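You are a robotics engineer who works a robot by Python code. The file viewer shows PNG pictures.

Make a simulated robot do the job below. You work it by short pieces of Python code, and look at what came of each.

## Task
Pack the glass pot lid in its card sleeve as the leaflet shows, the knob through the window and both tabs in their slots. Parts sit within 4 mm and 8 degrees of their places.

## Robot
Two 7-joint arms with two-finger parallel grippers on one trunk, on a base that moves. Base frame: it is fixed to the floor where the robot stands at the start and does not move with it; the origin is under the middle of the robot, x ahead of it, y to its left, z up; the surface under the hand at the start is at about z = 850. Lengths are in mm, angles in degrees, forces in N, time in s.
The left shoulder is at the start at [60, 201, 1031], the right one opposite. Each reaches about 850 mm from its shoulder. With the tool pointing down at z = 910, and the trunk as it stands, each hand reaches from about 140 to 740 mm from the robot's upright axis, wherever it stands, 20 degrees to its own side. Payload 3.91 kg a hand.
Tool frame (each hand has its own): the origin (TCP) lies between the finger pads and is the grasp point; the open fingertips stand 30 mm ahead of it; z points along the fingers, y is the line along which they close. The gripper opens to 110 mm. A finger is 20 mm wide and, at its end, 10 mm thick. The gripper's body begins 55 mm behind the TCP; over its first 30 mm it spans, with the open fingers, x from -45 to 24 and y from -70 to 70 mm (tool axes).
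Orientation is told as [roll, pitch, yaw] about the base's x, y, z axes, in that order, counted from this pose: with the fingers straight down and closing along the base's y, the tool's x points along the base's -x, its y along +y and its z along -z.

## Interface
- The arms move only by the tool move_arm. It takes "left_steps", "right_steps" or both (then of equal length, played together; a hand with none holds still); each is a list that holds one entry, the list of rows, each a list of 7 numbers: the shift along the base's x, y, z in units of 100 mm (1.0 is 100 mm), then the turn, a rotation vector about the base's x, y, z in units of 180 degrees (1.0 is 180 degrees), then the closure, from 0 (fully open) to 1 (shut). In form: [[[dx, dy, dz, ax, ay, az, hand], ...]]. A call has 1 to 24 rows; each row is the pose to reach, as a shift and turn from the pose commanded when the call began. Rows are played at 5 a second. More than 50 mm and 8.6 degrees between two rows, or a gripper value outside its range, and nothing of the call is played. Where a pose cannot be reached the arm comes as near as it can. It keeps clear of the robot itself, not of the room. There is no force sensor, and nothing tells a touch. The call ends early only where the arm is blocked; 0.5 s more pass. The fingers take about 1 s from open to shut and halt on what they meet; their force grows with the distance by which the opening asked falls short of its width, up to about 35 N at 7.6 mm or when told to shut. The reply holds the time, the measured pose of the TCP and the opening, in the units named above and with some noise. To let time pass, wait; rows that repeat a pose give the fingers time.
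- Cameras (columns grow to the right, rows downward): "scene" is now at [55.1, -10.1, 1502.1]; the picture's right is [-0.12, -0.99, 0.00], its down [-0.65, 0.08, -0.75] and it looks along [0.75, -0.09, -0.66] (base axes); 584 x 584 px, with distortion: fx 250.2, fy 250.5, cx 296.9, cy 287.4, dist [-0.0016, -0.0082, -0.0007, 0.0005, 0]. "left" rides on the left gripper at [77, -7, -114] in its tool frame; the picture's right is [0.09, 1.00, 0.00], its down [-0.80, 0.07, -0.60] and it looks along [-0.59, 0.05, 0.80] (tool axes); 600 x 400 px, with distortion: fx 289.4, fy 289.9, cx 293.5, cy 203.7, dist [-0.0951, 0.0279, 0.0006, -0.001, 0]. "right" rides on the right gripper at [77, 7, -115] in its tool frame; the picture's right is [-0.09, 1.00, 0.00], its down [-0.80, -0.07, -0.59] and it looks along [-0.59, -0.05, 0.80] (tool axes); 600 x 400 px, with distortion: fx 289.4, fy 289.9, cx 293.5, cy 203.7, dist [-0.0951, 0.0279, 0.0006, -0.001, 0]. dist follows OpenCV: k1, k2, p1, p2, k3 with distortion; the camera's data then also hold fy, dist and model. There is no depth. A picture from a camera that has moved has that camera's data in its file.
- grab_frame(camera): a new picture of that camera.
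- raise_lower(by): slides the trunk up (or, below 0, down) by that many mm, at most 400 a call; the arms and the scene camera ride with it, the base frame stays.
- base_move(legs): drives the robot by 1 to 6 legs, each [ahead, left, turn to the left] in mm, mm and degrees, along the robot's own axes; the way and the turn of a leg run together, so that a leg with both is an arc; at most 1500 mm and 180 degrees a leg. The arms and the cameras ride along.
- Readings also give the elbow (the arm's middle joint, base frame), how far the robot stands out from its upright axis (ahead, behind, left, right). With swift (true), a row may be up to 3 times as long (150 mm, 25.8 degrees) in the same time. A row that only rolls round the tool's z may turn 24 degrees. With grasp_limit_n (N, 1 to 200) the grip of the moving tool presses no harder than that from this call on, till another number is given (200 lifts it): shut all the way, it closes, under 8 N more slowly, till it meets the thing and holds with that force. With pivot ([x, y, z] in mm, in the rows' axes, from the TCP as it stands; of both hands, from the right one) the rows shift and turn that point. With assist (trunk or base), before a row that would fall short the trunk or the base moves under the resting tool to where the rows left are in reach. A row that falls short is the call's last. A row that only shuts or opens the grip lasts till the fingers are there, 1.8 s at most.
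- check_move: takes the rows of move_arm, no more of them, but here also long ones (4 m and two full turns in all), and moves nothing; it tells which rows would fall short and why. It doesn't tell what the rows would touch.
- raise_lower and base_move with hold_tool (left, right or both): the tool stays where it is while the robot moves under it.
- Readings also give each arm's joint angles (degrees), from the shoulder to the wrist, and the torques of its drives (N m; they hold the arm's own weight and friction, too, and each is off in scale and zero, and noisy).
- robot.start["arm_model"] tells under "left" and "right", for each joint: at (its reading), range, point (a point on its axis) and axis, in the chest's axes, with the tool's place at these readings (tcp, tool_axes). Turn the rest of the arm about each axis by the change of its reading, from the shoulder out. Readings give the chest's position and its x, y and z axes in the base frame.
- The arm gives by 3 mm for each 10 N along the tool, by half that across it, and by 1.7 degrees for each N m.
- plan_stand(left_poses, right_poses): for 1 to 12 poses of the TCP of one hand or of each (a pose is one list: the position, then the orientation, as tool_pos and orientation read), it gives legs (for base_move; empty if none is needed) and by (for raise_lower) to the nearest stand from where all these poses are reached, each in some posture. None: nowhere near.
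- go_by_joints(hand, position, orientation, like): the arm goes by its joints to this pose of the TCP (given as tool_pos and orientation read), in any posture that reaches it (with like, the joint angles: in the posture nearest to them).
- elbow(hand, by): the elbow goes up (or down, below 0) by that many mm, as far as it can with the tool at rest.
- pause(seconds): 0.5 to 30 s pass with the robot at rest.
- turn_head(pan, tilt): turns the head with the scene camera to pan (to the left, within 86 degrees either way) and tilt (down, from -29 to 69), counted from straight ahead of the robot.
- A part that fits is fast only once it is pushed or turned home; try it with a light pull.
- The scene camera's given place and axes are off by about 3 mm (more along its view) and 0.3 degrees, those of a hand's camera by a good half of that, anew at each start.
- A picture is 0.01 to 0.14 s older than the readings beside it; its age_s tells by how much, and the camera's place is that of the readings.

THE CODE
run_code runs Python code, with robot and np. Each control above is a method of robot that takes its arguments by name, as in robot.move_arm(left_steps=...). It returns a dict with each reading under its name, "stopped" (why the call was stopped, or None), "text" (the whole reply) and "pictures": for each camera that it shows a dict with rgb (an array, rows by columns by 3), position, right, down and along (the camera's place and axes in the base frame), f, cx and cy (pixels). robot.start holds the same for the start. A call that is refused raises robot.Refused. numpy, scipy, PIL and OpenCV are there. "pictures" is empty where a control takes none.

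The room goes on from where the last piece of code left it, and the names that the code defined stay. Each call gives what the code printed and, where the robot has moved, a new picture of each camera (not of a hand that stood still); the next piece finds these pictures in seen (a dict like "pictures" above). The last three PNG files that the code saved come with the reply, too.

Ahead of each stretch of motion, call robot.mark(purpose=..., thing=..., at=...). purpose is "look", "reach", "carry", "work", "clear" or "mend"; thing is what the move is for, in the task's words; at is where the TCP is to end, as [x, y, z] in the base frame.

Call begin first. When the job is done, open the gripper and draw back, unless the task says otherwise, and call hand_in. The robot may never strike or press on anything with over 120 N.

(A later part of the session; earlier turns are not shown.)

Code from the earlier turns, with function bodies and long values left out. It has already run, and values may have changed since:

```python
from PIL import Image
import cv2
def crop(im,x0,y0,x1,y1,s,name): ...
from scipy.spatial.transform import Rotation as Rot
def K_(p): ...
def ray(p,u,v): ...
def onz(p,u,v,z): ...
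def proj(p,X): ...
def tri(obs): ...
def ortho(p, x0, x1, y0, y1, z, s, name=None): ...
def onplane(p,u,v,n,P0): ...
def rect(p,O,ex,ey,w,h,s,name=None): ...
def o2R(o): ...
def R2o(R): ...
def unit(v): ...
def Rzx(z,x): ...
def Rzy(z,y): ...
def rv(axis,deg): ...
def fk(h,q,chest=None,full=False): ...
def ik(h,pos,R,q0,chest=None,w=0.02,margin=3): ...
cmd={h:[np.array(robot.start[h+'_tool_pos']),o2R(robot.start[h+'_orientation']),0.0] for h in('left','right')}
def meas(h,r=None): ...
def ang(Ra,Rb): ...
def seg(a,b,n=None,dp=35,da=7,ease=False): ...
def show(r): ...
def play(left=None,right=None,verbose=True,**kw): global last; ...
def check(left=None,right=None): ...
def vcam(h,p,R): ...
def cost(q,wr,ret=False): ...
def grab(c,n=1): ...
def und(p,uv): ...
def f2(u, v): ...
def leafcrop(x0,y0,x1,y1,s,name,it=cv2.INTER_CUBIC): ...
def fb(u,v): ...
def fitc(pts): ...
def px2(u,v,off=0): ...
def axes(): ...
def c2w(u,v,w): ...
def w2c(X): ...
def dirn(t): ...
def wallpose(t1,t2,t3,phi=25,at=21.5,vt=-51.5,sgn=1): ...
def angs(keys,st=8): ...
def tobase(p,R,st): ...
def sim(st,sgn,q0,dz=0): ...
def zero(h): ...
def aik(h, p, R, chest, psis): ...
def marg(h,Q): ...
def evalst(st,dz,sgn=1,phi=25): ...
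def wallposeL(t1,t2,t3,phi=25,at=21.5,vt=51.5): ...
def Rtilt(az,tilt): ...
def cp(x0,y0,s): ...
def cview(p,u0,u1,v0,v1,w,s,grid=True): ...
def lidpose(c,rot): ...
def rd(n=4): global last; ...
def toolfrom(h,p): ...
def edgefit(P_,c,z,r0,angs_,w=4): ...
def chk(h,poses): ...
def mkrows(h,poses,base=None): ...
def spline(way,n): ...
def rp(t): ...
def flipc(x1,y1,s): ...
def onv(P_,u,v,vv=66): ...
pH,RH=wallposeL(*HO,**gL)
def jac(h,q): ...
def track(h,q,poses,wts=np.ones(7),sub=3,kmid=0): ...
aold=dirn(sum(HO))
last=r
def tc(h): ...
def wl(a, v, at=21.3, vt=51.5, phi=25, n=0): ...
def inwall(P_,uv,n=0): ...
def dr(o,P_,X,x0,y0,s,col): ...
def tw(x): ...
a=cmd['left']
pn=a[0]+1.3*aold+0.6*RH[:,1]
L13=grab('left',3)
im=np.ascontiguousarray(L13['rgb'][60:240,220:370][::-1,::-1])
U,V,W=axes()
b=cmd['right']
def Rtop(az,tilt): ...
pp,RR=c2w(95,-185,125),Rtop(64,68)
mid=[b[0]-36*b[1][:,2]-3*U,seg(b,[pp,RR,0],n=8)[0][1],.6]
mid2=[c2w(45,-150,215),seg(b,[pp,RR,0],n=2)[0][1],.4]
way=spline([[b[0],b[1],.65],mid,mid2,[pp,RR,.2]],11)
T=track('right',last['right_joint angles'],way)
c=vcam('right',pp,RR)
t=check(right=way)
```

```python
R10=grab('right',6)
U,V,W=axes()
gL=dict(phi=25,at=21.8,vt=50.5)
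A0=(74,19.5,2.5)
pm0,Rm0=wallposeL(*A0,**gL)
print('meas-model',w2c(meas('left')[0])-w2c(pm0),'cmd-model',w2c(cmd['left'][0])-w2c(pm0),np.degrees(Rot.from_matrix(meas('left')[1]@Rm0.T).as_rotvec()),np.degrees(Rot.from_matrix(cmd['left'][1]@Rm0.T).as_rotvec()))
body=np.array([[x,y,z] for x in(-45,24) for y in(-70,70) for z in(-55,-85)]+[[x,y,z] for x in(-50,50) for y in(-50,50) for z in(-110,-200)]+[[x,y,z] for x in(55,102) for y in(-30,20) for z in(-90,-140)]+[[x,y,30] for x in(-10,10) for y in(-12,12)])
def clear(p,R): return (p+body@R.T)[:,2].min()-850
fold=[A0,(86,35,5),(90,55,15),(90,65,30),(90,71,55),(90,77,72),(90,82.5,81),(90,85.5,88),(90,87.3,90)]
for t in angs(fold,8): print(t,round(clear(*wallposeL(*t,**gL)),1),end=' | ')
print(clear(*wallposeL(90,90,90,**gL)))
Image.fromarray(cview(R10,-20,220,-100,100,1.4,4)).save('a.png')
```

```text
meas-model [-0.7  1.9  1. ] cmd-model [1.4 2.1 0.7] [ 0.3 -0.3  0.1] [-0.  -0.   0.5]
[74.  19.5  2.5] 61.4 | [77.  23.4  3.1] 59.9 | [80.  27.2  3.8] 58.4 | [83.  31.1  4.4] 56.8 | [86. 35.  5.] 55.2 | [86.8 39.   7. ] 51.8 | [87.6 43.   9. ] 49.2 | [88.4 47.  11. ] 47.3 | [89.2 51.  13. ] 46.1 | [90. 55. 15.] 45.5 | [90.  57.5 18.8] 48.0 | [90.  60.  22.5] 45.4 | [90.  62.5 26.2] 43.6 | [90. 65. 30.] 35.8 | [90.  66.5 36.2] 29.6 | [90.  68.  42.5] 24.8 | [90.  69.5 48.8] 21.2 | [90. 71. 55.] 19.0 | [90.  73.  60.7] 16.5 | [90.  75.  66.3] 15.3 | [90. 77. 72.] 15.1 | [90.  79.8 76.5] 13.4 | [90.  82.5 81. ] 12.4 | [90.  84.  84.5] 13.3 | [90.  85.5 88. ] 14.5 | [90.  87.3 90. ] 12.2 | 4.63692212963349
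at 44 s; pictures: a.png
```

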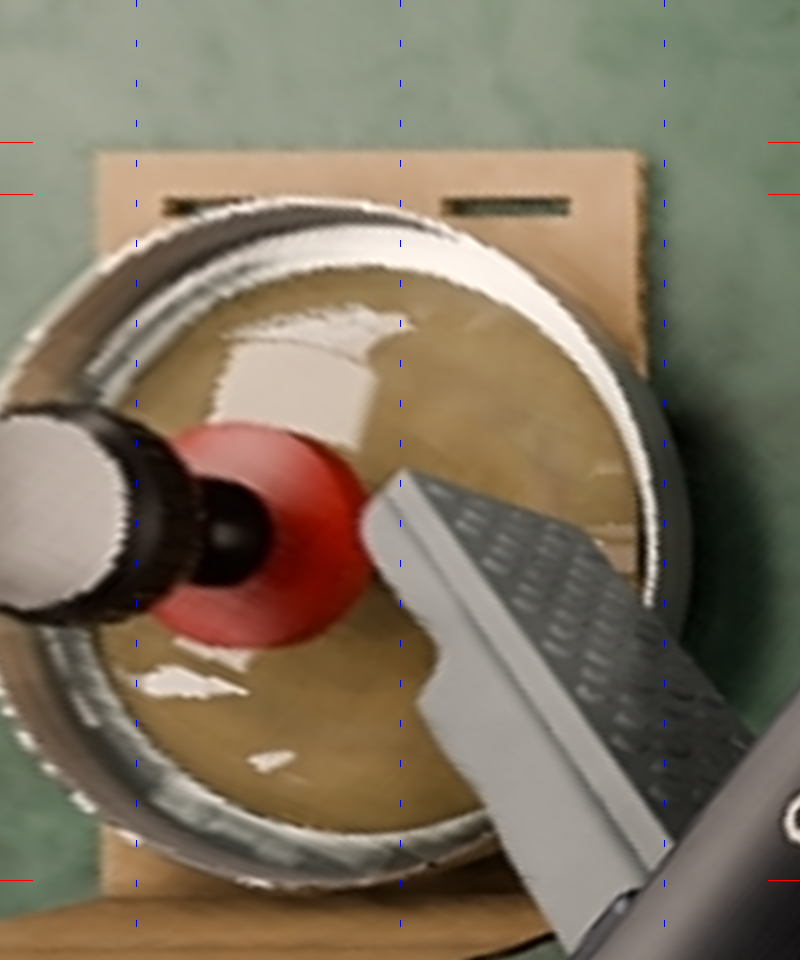

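```python
offL=cmd['left'][0]-pm0
def lp(t,du=0,dw=0,dv=0,g=1.0):
    p,R=wallposeL(*t,**gL);return [p+offL+du*U+dw*W+dv*V,R,g]
A=angs([A0,(76,21,2.7),(86,35,5),(90,55,15),(90,63,26),(90,64,28)],6)[1:]
ps=[lp(t) for t in A]
T=track('left',last['left_joint angles'],ps);print(len(ps),T[-1],T[:,9].min(),marg('left',T[:,:7]).min())
t=check(left=ps);print(t)
if 'every row' in t:
    robot.mark(purpose='work',thing='fold the window panel over the knob',at=ps[-1][0].tolist())
    r=play(left=ps);print(r['left_elbow'])
    R11=grab('right',4);L14=grab('left',4);S11=grab('scene',4)
    crop(R11['rgb'],60,10,340,245,5,'a.png')
    crop(S11['rgb'],270,265,390,365,9,'b.png')
```

```text
17 [   6.2   71.    32.8   78.8  116.8   29.7  -88.9  379.2  270.8 1122.5] 1122.5416406699396 10.058225621781816
every row is in reach
clock 47.2; stopped None; left_tool_pos [658.9, -113.3, 960.5]; left_orientation [-89.2, 1.6, 36.5]; left_gripper_width 1.6; left_joint angles [5.5, 70.6, 31.8, 79.2, 117.7, 30.7, -89.3]; left_joint torques [-8.37, -19.77, 8.37, -3.13, -0.02, 0.99, 0.15]; right_tool_pos [643.9, -385.4, 977.8]; right_orientation [-1.0, 67.8, -117.2]; right_gripper_width 87.8; right_joint angles [31.8, 57.0, -3.9, 40.1, 53.6, 87.2, 72.1]; right_joint torques [-5.9, -19.53, 2.7, -5.81, 1.04, 0.33, -0.12]; chest position [2.7, -0.9, 1031.6]; 
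left err [-0.  -1.7 -0.5] 0.22
[376.3, 268.3, 1125.6]
at 47 s; pictures: scene, left, a.png, b.png
```

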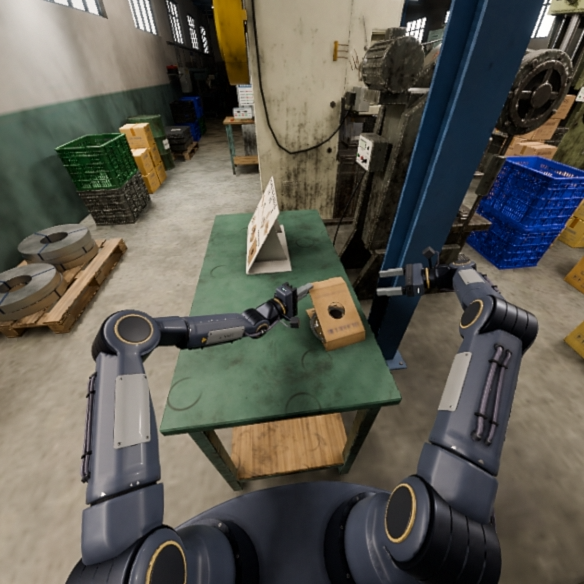

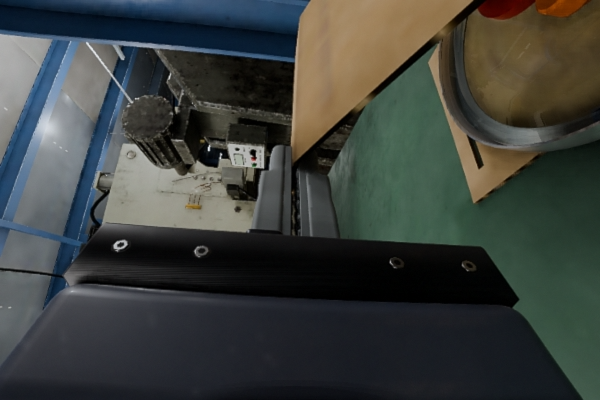

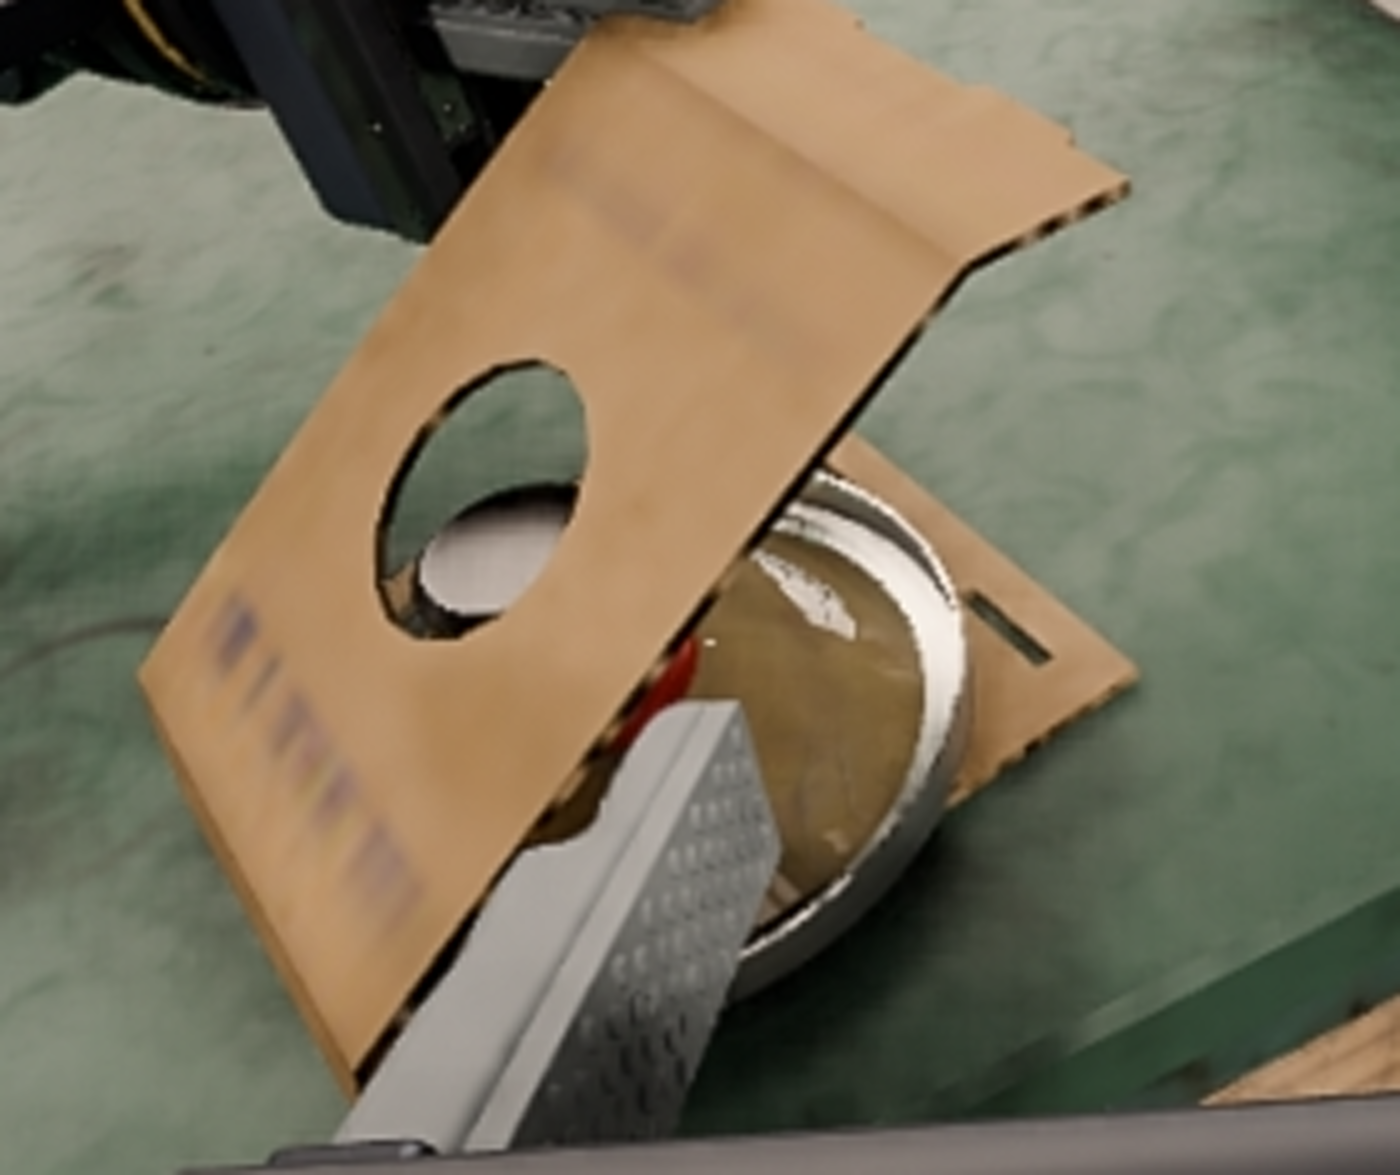

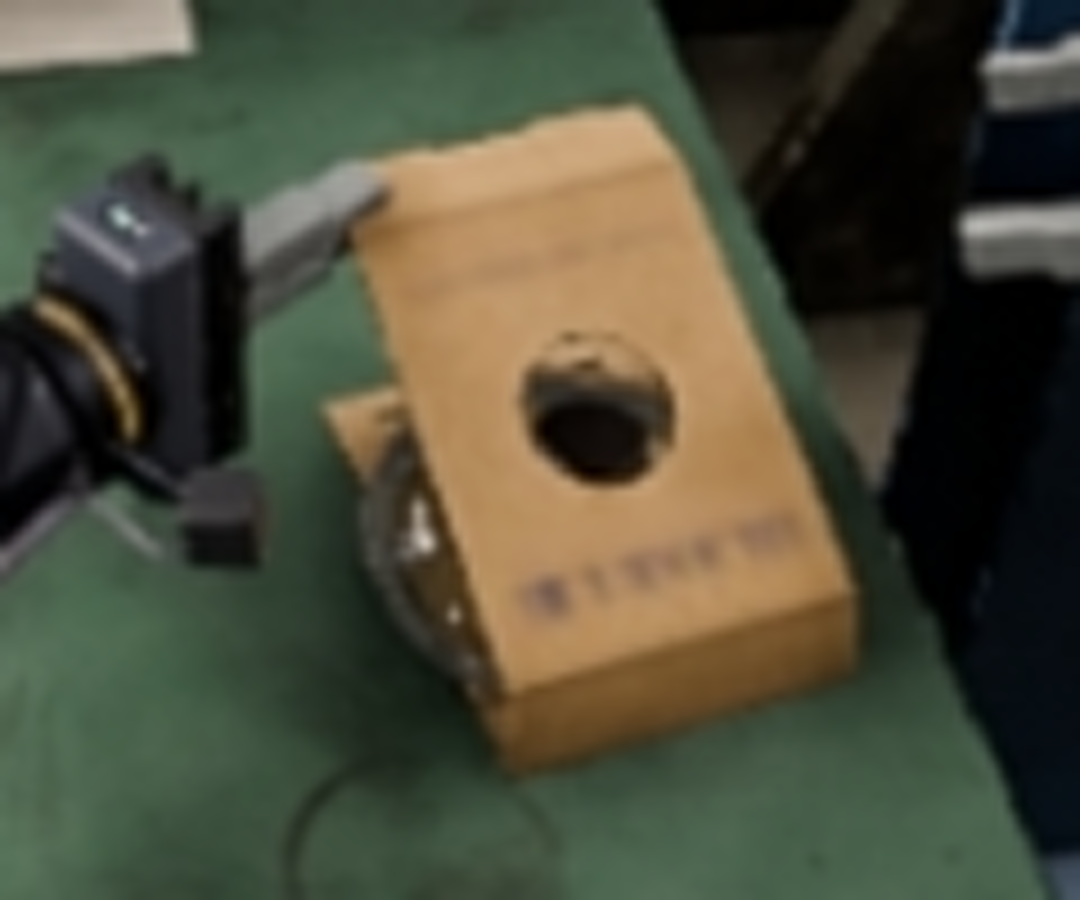

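```python
Image.fromarray(np.hstack([cview(R10,100,220,-100,100,1.4,4),cview(R11,100,220,-100,100,1.4,4)])).save('a.png')
Image.fromarray(cview(L14,100,220,-100,100,1.4,6)).save('b.png')
f11=cp(60,10,5)
# right-camera points, referred to the base corner's side plane
vR=w2c(onz(R11,*f11(1139,671),852.6));print('corner',vR)
pts=np.array([onv(R11,*f11(*q),vR[1]) for q in[(1139,671),(358,1076),(966,266),(1129,180)]]);print(pts)
d=np.diff(pts[1:],axis=0);print(np.degrees(np.arctan2(d[:,2],-d[:,0])),np.linalg.norm(d,axis=1))
fs11=cp(270,265,9)
vS=w2c(onz(S11,*fs11(322,410),852.6));print('scene corner',vS)
print(np.array([onv(S11,*fs11(*q),vS[1]) for q in[(322,410),(508,778),(506,697),(350,240)]]))
```

```text
corner [175.4 -59.8   1.4]
[[175.4 -59.8   1.4]
 [ -0.4 -59.8  32. ]
 [154.6 -59.8 111.4]
 [188.1 -59.8 111.3]]
[ 152.9 -179.9] [174.1  33.6]
scene corner [173.4  72.3   1.4]
[[173.4  72.3   1.4]
 [-10.5  72.3   4.8]
 [ -2.3  72.3  39.2]
 [151.   72.3 111.4]]
at 47 s; pictures: a.png, b.png
```

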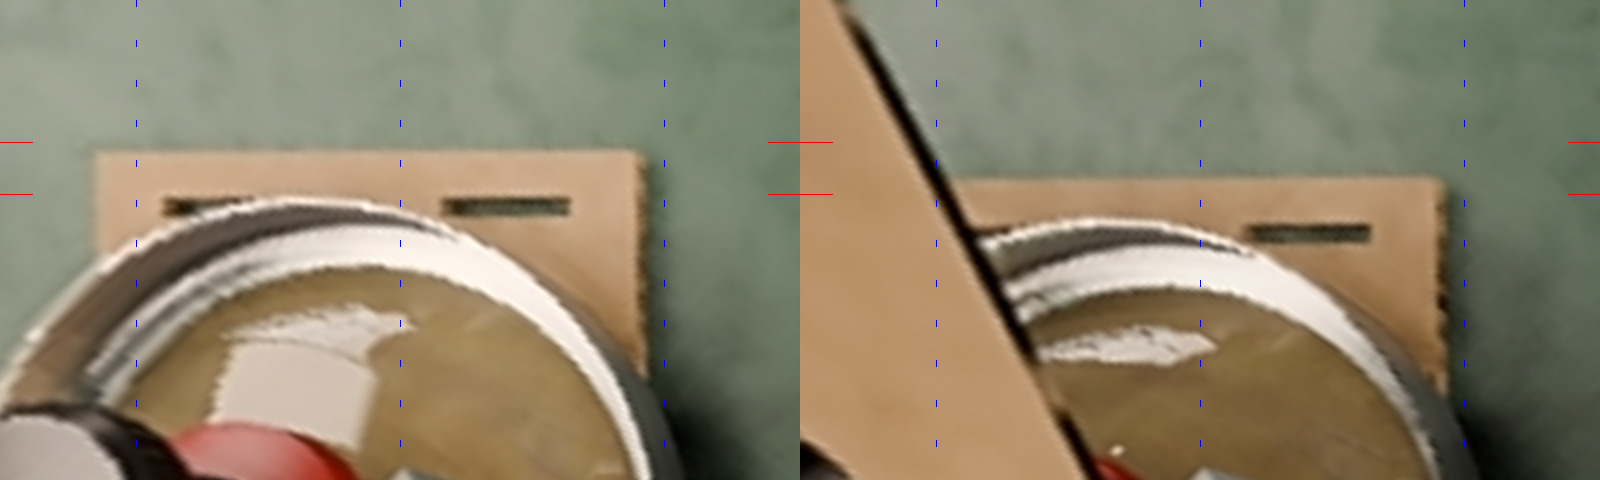

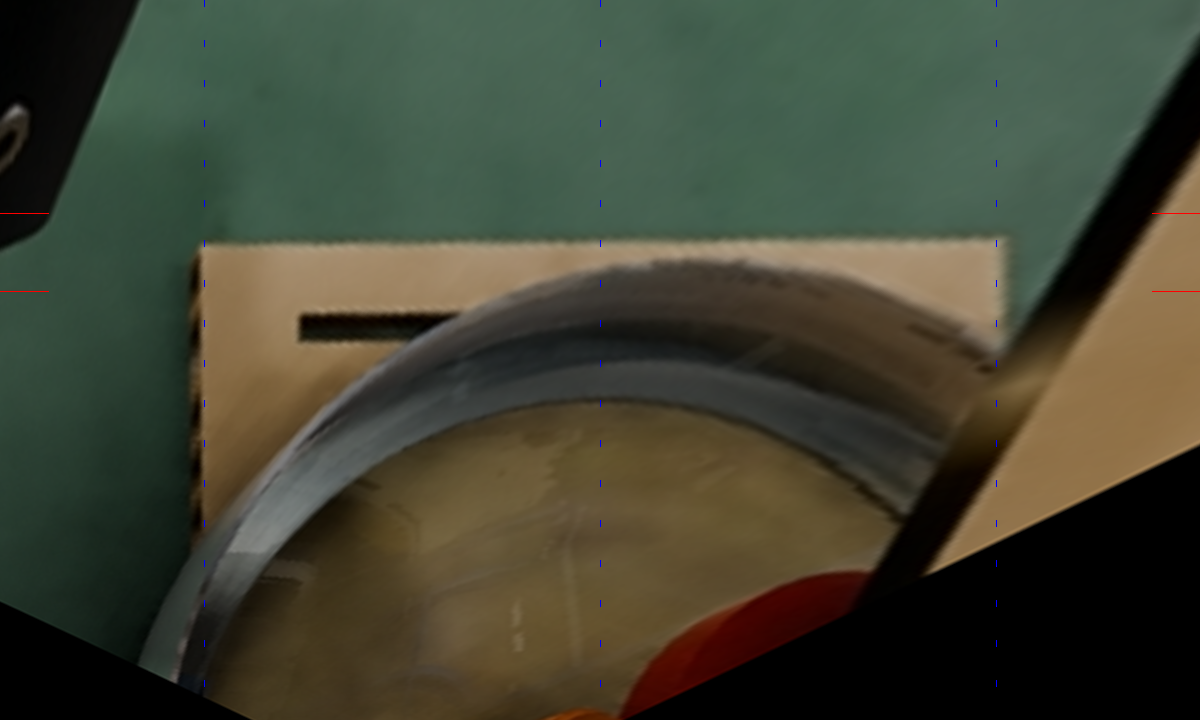

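```python
Rs=Rtop(68,30)
tipc=np.array([[x,y,30] for x in(-10,10) for y in(-9.5,9.5)])
def stop_pose(ufront,h=3.0,v=0):
    X=tipc@Rs.T;uu=X@U;i=uu.argmax()
    p=c2w(ufront,v,0)-X[i];p[2]=850.2+h-X[:,2].min();return p,w2c(p+X[i])
ps0,front=stop_pose(-18);print(ps0,front)
b=cmd['right']
way=spline([b,[c2w(0,-130,125),seg(b,[ps0,Rs,0],n=2)[0][1],.7],[ps0+np.array([0,0,40])-12*U-22*V,Rs,1.0],[ps0,Rs,1.0]],14)
T=track('right',last['right_joint angles'],way);print(round(ang(b[1],Rs)),T[-1].round(0),marg('right',T[:,:7]).min(),T[:,9].min())
def fingerpts(p,R,g):
    w=55*(1-g)
    return w2c(p+np.array([[x,s*y,z] for x in(-10,10) for s in(-1,1) for y,z in((w,30),(w+10,30),(w+15,10),(w+15,-20),(w+15,-55))]+[[x,y,-55] for x in(-45,24) for y in(-70,-35,0,35,70)])@R.T)
def dsleeve(X):
    top=34+np.clip(X[:,0],0,160)*.5
    return np.linalg.norm(np.stack([np.maximum(0,np.maximum(-9-X[:,0],X[:,0]-195)),np.maximum(0,np.abs(X[:,1])-np.where((X[:,2]<15)&(X[:,0]>20),83,68)),np.maximum(0,X[:,2]-top)],1),axis=1).min()
print([round(dsleeve(fingerpts(*x))) for x in way]);print(check(right=way))
print(max(np.linalg.norm(a_[0]-b_[0]) for a_,b_ in zip(way,way[1:])),max(ang(a_[1],b_[1]) for a_,b_ in zip(way,way[1:])))
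```

```text
[ 478.2 -244.4  884.2] [-18.   0.  12.]
38 [   7.   31.  -14.  103.   28.   42.   72.  235. -320. 1296.] 29.261421675997028 1167.4959507068208
[76, 76, 77, 77, 77, 71, 64, 52, 39, 35, 27, 18, 13, 9]
every row is in reach
27.49325425448126 5.221498639478209
at 47 s; pictures: scene
```

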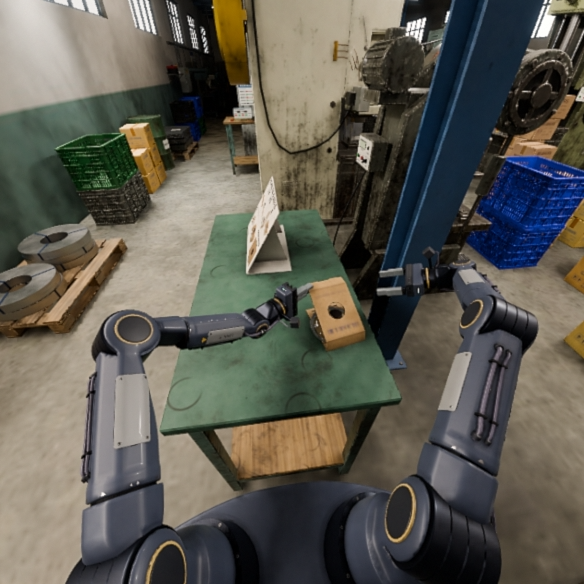

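```python
Rs=Rtop(55,30)
ps0,front=stop_pose(-15);print(ps0,front)
way=spline([b,[c2w(0,-130,125),seg(b,[ps0,Rs,0],n=2)[0][1],.7],[ps0+np.array([0,0,40])-14*U-22*V,Rs,1.0],[ps0,Rs,1.0]],13)
T=track('right',last['right_joint angles'],way);print(T[-1].round(0),marg('right',T[:,:7]).min(),T[:,9].min())
print([round(dsleeve(fingerpts(*x))) for x in way]);t=check(right=way);print(t)
if 'every row' in t:
    robot.mark(purpose='reach',thing='first wall of the card sleeve, to steady it',at=ps0.tolist())
    r=play(right=way)
    R12=grab('right',4);S12=grab('scene',4)
    crop(R12['rgb'],200,0,480,235,5,'a.png')
```

```text
[ 477.5 -239.4  884.2] [-15.   0.  12.]
[   5.   29.  -14.  109.   32.   32.   80.  223. -317. 1305.] 30.280334520701672 1171.9425820696354
[75, 76, 76, 76, 74, 67, 57, 43, 38, 28, 18, 11, 6]
every row is in reach
clock 50.8; stopped None; left_tool_pos [658.8, -113.1, 960.8]; left_orientation [-89.2, 1.6, 36.5]; left_gripper_width 1.6; left_joint angles [5.4, 70.6, 31.7, 79.1, 117.7, 30.6, -89.3]; left_joint torques [-7.78, -19.49, 8.06, -4.3, 0.21, 1.22, 0.06]; right_tool_pos [476.4, -241.3, 885.8]; right_orientation [-0.1, 29.9, -125.4]; right_gripper_width 0.0; right_joint angles [5.0, 28.0, -14.3, 109.1, 31.2, 32.5, 80.5]; right_joint torques [-3.83, -11.63, 2.35, -4.29, 0.29, 0.16, -0.13]; chest position [2.2, -0.5, 1031.6]; 
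right err [-1.1 -1.9  1.6] 0.37
at 51 s; pictures: scene, right, a.png
```

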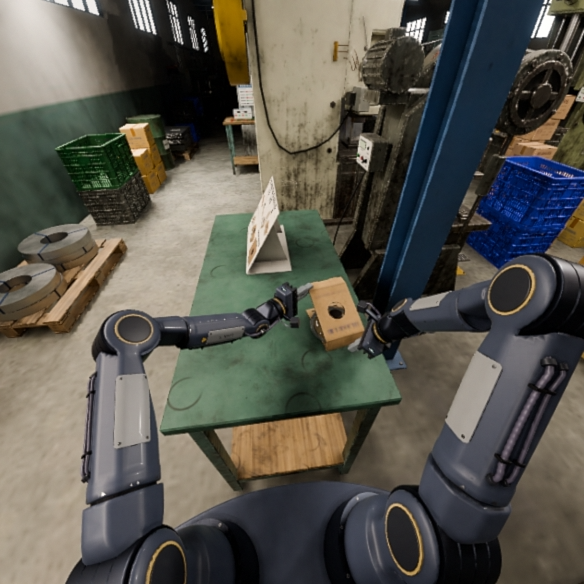

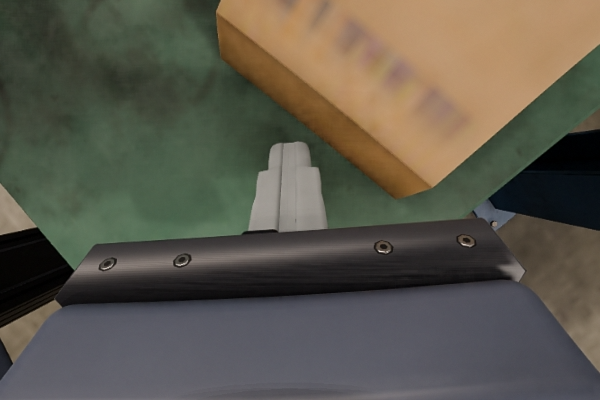

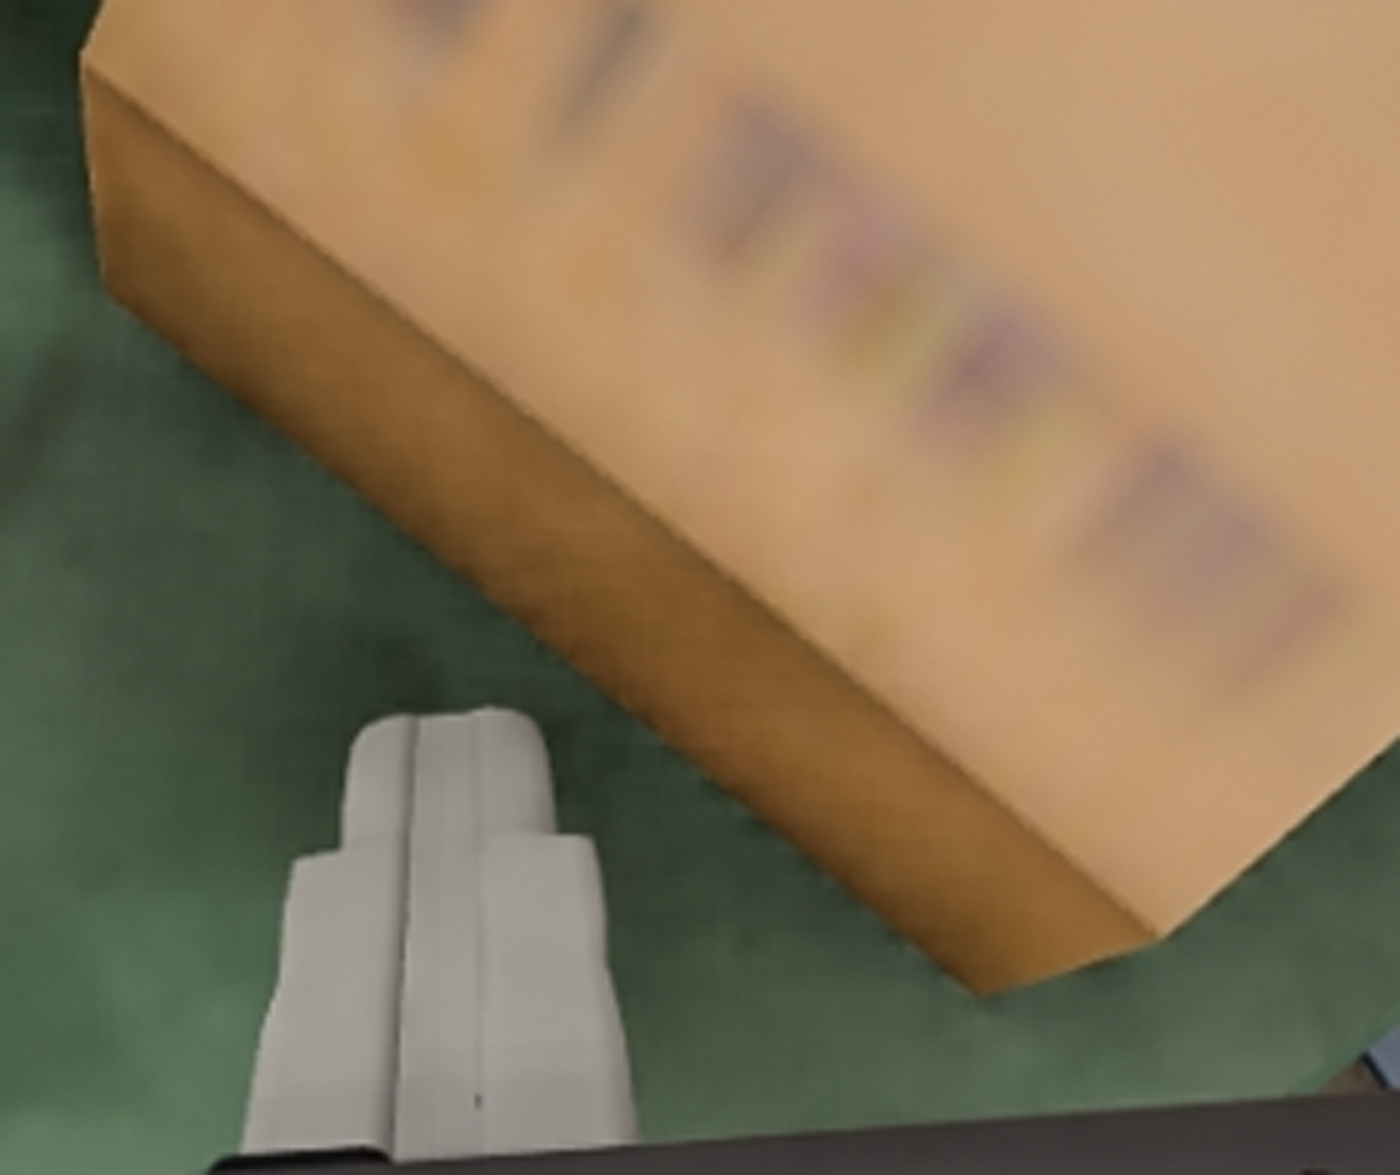

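```python
f12r=cp(200,0,5)
def wall1(P_,f,bl,tl,br,tr):
    BL=w2c(onz(P_,*f(*bl),850.3));BR=w2c(onz(P_,*f(*br),850.3))
    TLp=onv(P_,*f(*tl),BL[1]);TRp=onv(P_,*f(*tr),BR[1])
    print('BL',BL,'BR',BR,'TL',TLp,'TR',TRp)
    print('at w=35',w2c(onz(P_,*f(*tl),886.2)),w2c(onz(P_,*f(*tr),886.2)))
wall1(R12,f12r,(108,292),(84,62),(985,997),(1160,938))
pr,Rr_=toolfrom('right',R12);print(pr,meas('right')[0])
X=w2c(pr+np.array([[10,9.5,28],[10,7,30],[10,14,10]])@Rr_.T);print(X, w2c(onz(R12,*f12r(533,720),851.2+X[1,2])),w2c(onz(R12,*f12r(593,840),851.2+X[2,2])))
```

```text
BL [-9.7 70.9 -0.9] BR [ -8.5 -63.1  -0.9] TL [ 2.3 70.9 32.4] TR [  3.1 -63.1  30.7]
at w=35 [ 1.7 69.4 35. ] [  2.1 -61.5  35. ]
[ 476.6 -242.4  883.8] [ 476.4 -241.3  885.8]
[[-17.3  -3.6  13.3]
 [-18.3  -1.1  11.6]
 [-20.7 -13.   28.9]] [-18.3  -1.   11.6] [-24.9 -13.9  28.9]
at 51 s; pictures: none, as the robot has not moved
```

```python
b=cmd['right'];tgt=b[0]+19.5*U+2*V
robot.mark(purpose='work',thing='stand the sleeve\'s first wall upright and steady it',at=tgt.tolist())
ps=[[b[0]+(tgt-b[0])*s,b[1],1.0] for s in(.3,.55,.72,.86,.95,1)]
r=play(right=ps)
R13=grab('right',4);L15=grab('left',4)
crop(R13['rgb'],200,0,480,235,5,'a.png')
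Image.fromarray(np.vstack([cview(L14,120,220,-100,100,1.4,6),cview(L15,120,220,-100,100,1.4,6)])).save('b.png')
```

```text
clock 52.2; stopped None; left_tool_pos [659.3, -110.0, 962.2]; left_orientation [-89.3, 1.5, 36.9]; left_gripper_width 1.6; left_joint angles [5.4, 70.6, 31.7, 78.9, 118.2, 30.7, -89.6]; left_joint torques [-10.8, -17.39, 8.14, -0.89, -0.32, 0.71, 0.09]; right_tool_pos [492.7, -237.4, 886.9]; right_orientation [-0.2, 29.6, -125.4]; right_gripper_width 0.0; right_joint angles [3.4, 30.2, -14.9, 105.8, 30.5, 33.7, 83.0]; right_joint torques [-6.25, -11.26, 3.58, -6.63, 0.86, -0.59, -0.09]; chest position [1.9, -0.4, 1031.6]; 
right err [-3.5 -3.8  2.7] 0.53
at 52 s; pictures: scene, right, a.png, b.png
```

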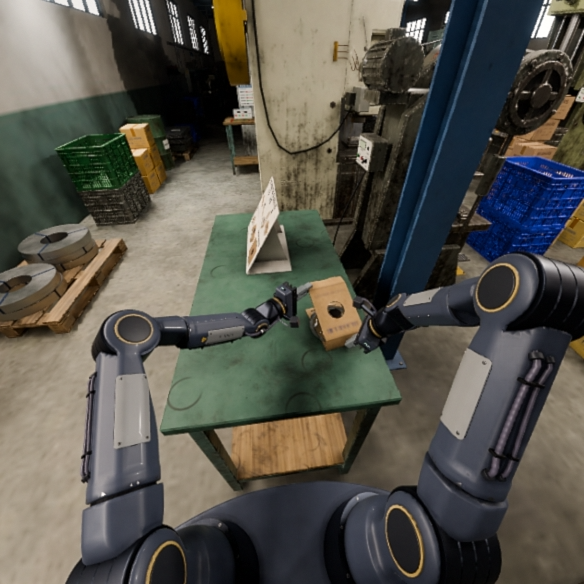

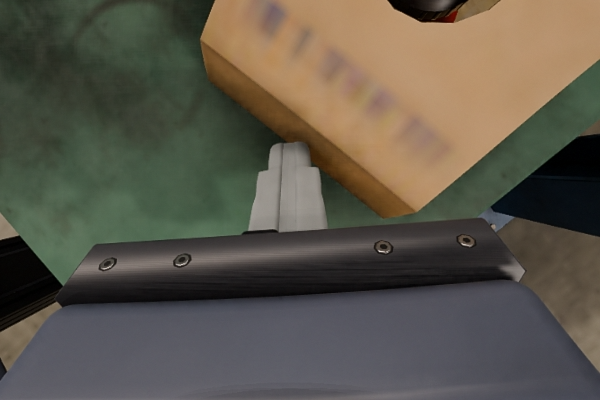

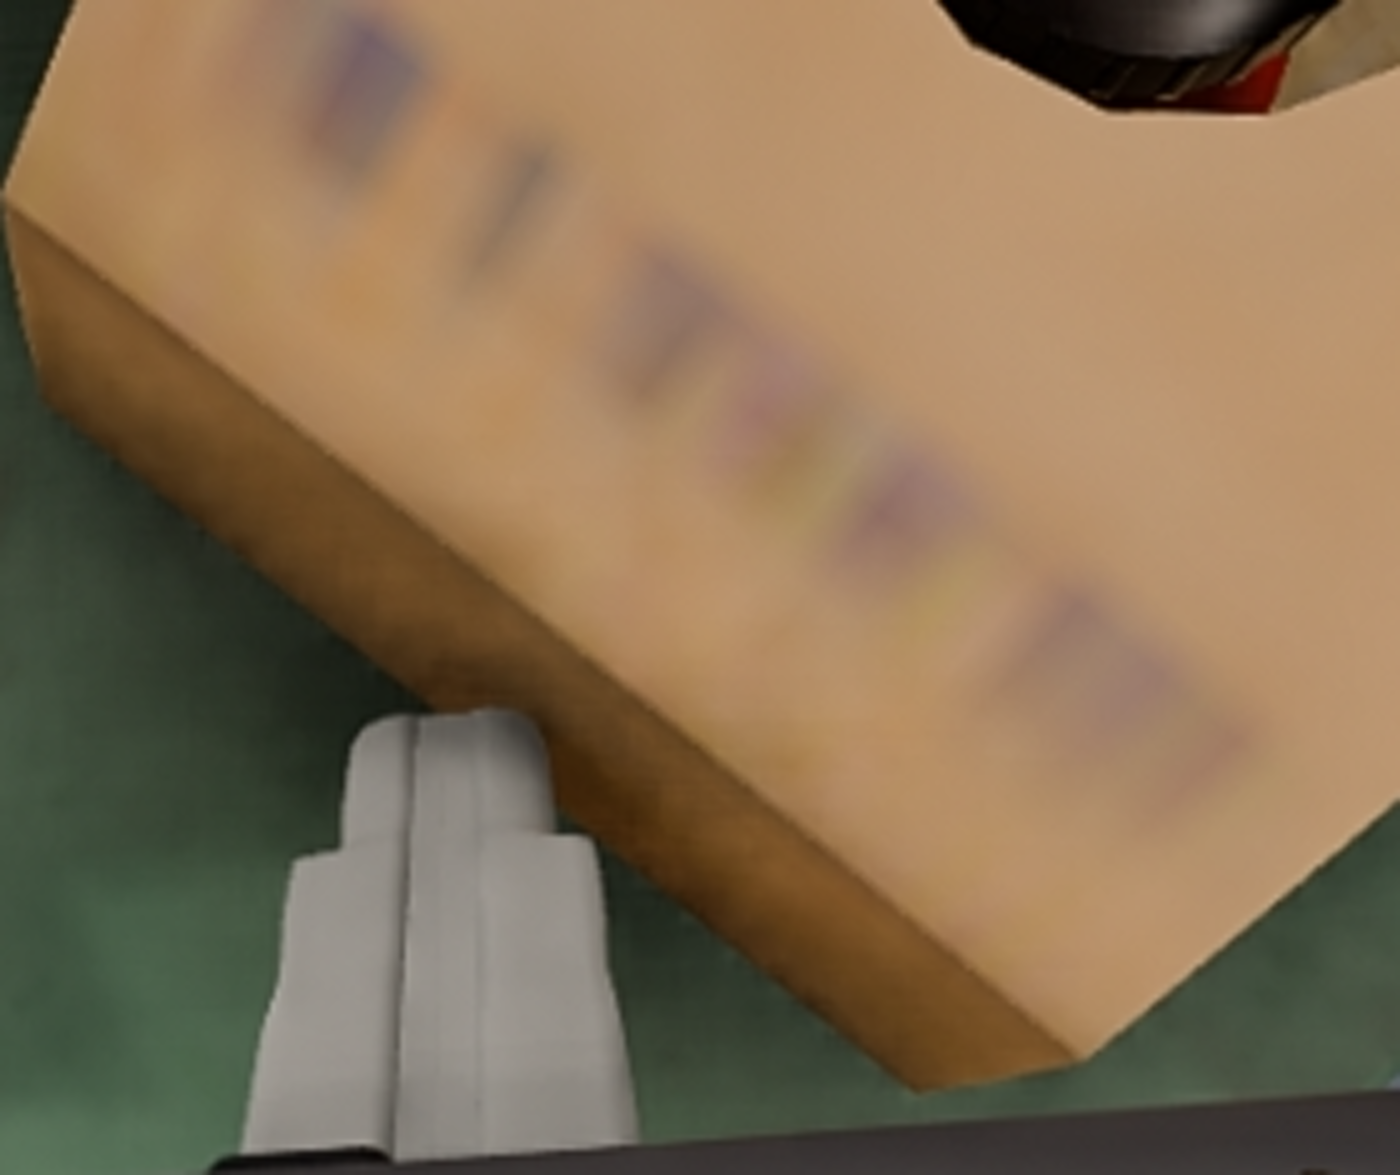

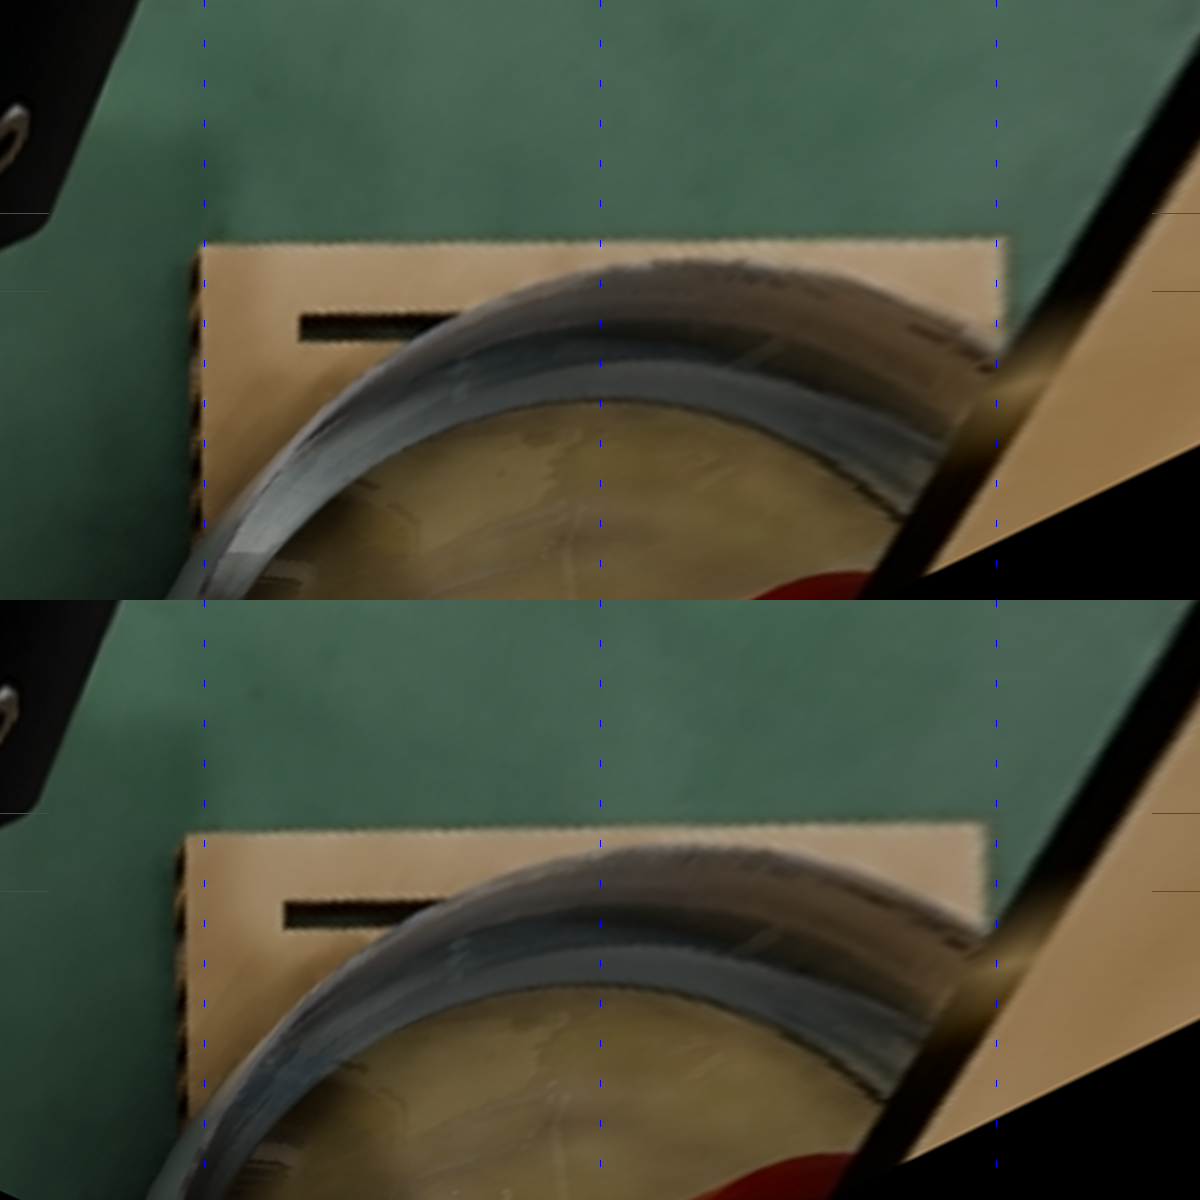

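```python
wall1(R13,f12r,(45,398),(5,197),(920,1092),(1085,1057))
pr,Rr_=toolfrom('right',R13);print(w2c(pr+np.array([[10,9.5,28],[10,7,30]])@Rr_.T))
Rs=Rtop(13,7)
ps1,front=stop_pose(-13,h=2.8);print(ps1,front)
b=cmd['right']
# turn about the fingertip, backing off the wall a little
def tipseg(b,e,n,back):
    out=[];t0=b[0]+30*b[1][:,2];t1=e[0]+30*e[1][:,2]
    for i,x in enumerate(seg(b,e,n=n,ease=True)):
        s=(i+1)/n;s2=min(1,s*2.5);out.append([t0+(t1-t0)*s2-30*x[1][:,2]+back*np.sin(np.pi*s),x[1],x[2]])
    return out
way=tipseg(b,[ps1,Rs,1.0],9,-2*U+1.5*W)
for x in way:
    X=w2c(x[0]+tipc@x[1].T);print(X[:,0].max().round(1),X[:,2].min().round(1),end=' | ')
T=track('right',last['right_joint angles'],way);print(T[-1].round(0),marg('right',T[:,:7]).min(),T[:,9].min(),ang(b[1],Rs));print(check(right=way))
```

```text
BL [-6.9 71.5 -0.9] BR [ -5.1 -63.5  -0.9] TL [ 5.1 71.5 32.3] TR [  6.7 -63.5  32.2]
at w=35 [ 4.8 70.  35. ] [  6.4 -62.5  35. ]
[[-0.1 -2.  14.6]
 [-1.1  0.5 12.9]]
[ 485.4 -218.9  884. ] [-13.    0.    4.2]
-0.2 1.6 | -4.9 1.2 | -9.6 0.7 | -12.5 0.7 | -12.9 1.2 | -13.2 1.7 | -13.3 1.9 | -13.2 1.9 | -13.0 1.8 | [ -35.   43.  -49.  103.   21.   39.  147.  250. -164. 1309.] 25.05680391792322 1303.773603411131 47.63438865232023
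every row is in reach
at 52 s; pictures: scene
```

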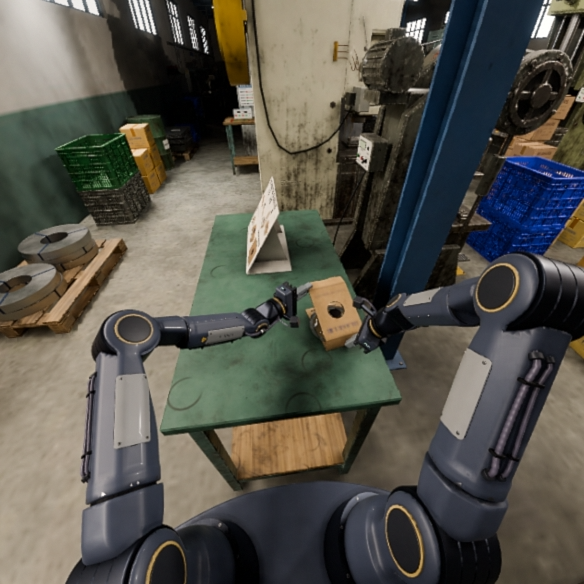

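```python
Rs=Rtop(30,10)
ps1,front=stop_pose(-10,h=2.6);print(ps1,front)
way=tipseg(b,[ps1,Rs,1.0],7,-4*U+3*W)
for x in way:
    X=w2c(x[0]+tipc@x[1].T);print(X[:,0].max().round(1),X[:,2].min().round(1),end=' | ')
T=track('right',last['right_joint angles'],way);print(T[-1].round(0))
t=check(right=way);print(t)
if 'every row' in t:
    robot.mark(purpose='mend',thing='first wall of the card sleeve, bear on its foot',at=ps1.tolist())
    r=play(right=way)
    R14=grab('right',4);L16=grab('left',4)
    crop(R14['rgb'],170,20,450,235,5,'a.png')
    Image.fromarray(np.vstack([cview(L14,120,220,-100,100,1.4,6),cview(L16,120,220,-100,100,1.4,6)])).save('b.png')
```

```text
[ 485.9 -223.8  884.1] [-10.    0.    5.1]
-2.2 2.2 | -8.5 2.3 | -13.2 2.4 | -13.3 3.0 | -12.7 3.0 | -11.6 2.5 | -10.0 1.6 | [ -28.   38.  -42.  104.   18.   36.  130.  246. -201. 1314.]
every row is in reach
clock 54.7; stopped None; left_tool_pos [658.2, -111.4, 961.4]; left_orientation [-89.2, 1.5, 36.4]; left_gripper_width 1.6; left_joint angles [5.4, 70.5, 31.8, 79.2, 117.9, 30.6, -89.4]; left_joint torques [-8.19, -19.24, 7.98, -3.47, 0.01, 1.07, 0.15]; right_tool_pos [484.5, -224.6, 885.9]; right_orientation [0.2, 10.0, -150.1]; right_gripper_width 0.0; right_joint angles [-27.6, 37.1, -40.9, 104.7, 15.7, 35.8, 131.7]; right_joint torques [-4.22, -9.76, 0.74, -4.57, 0.14, -0.25, -0.15]; chest position [2.4, -0.1, 1030.8]; 
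right err [-1.4 -0.8  1.8] 0.24
at 55 s; pictures: scene, right, a.png, b.png
```

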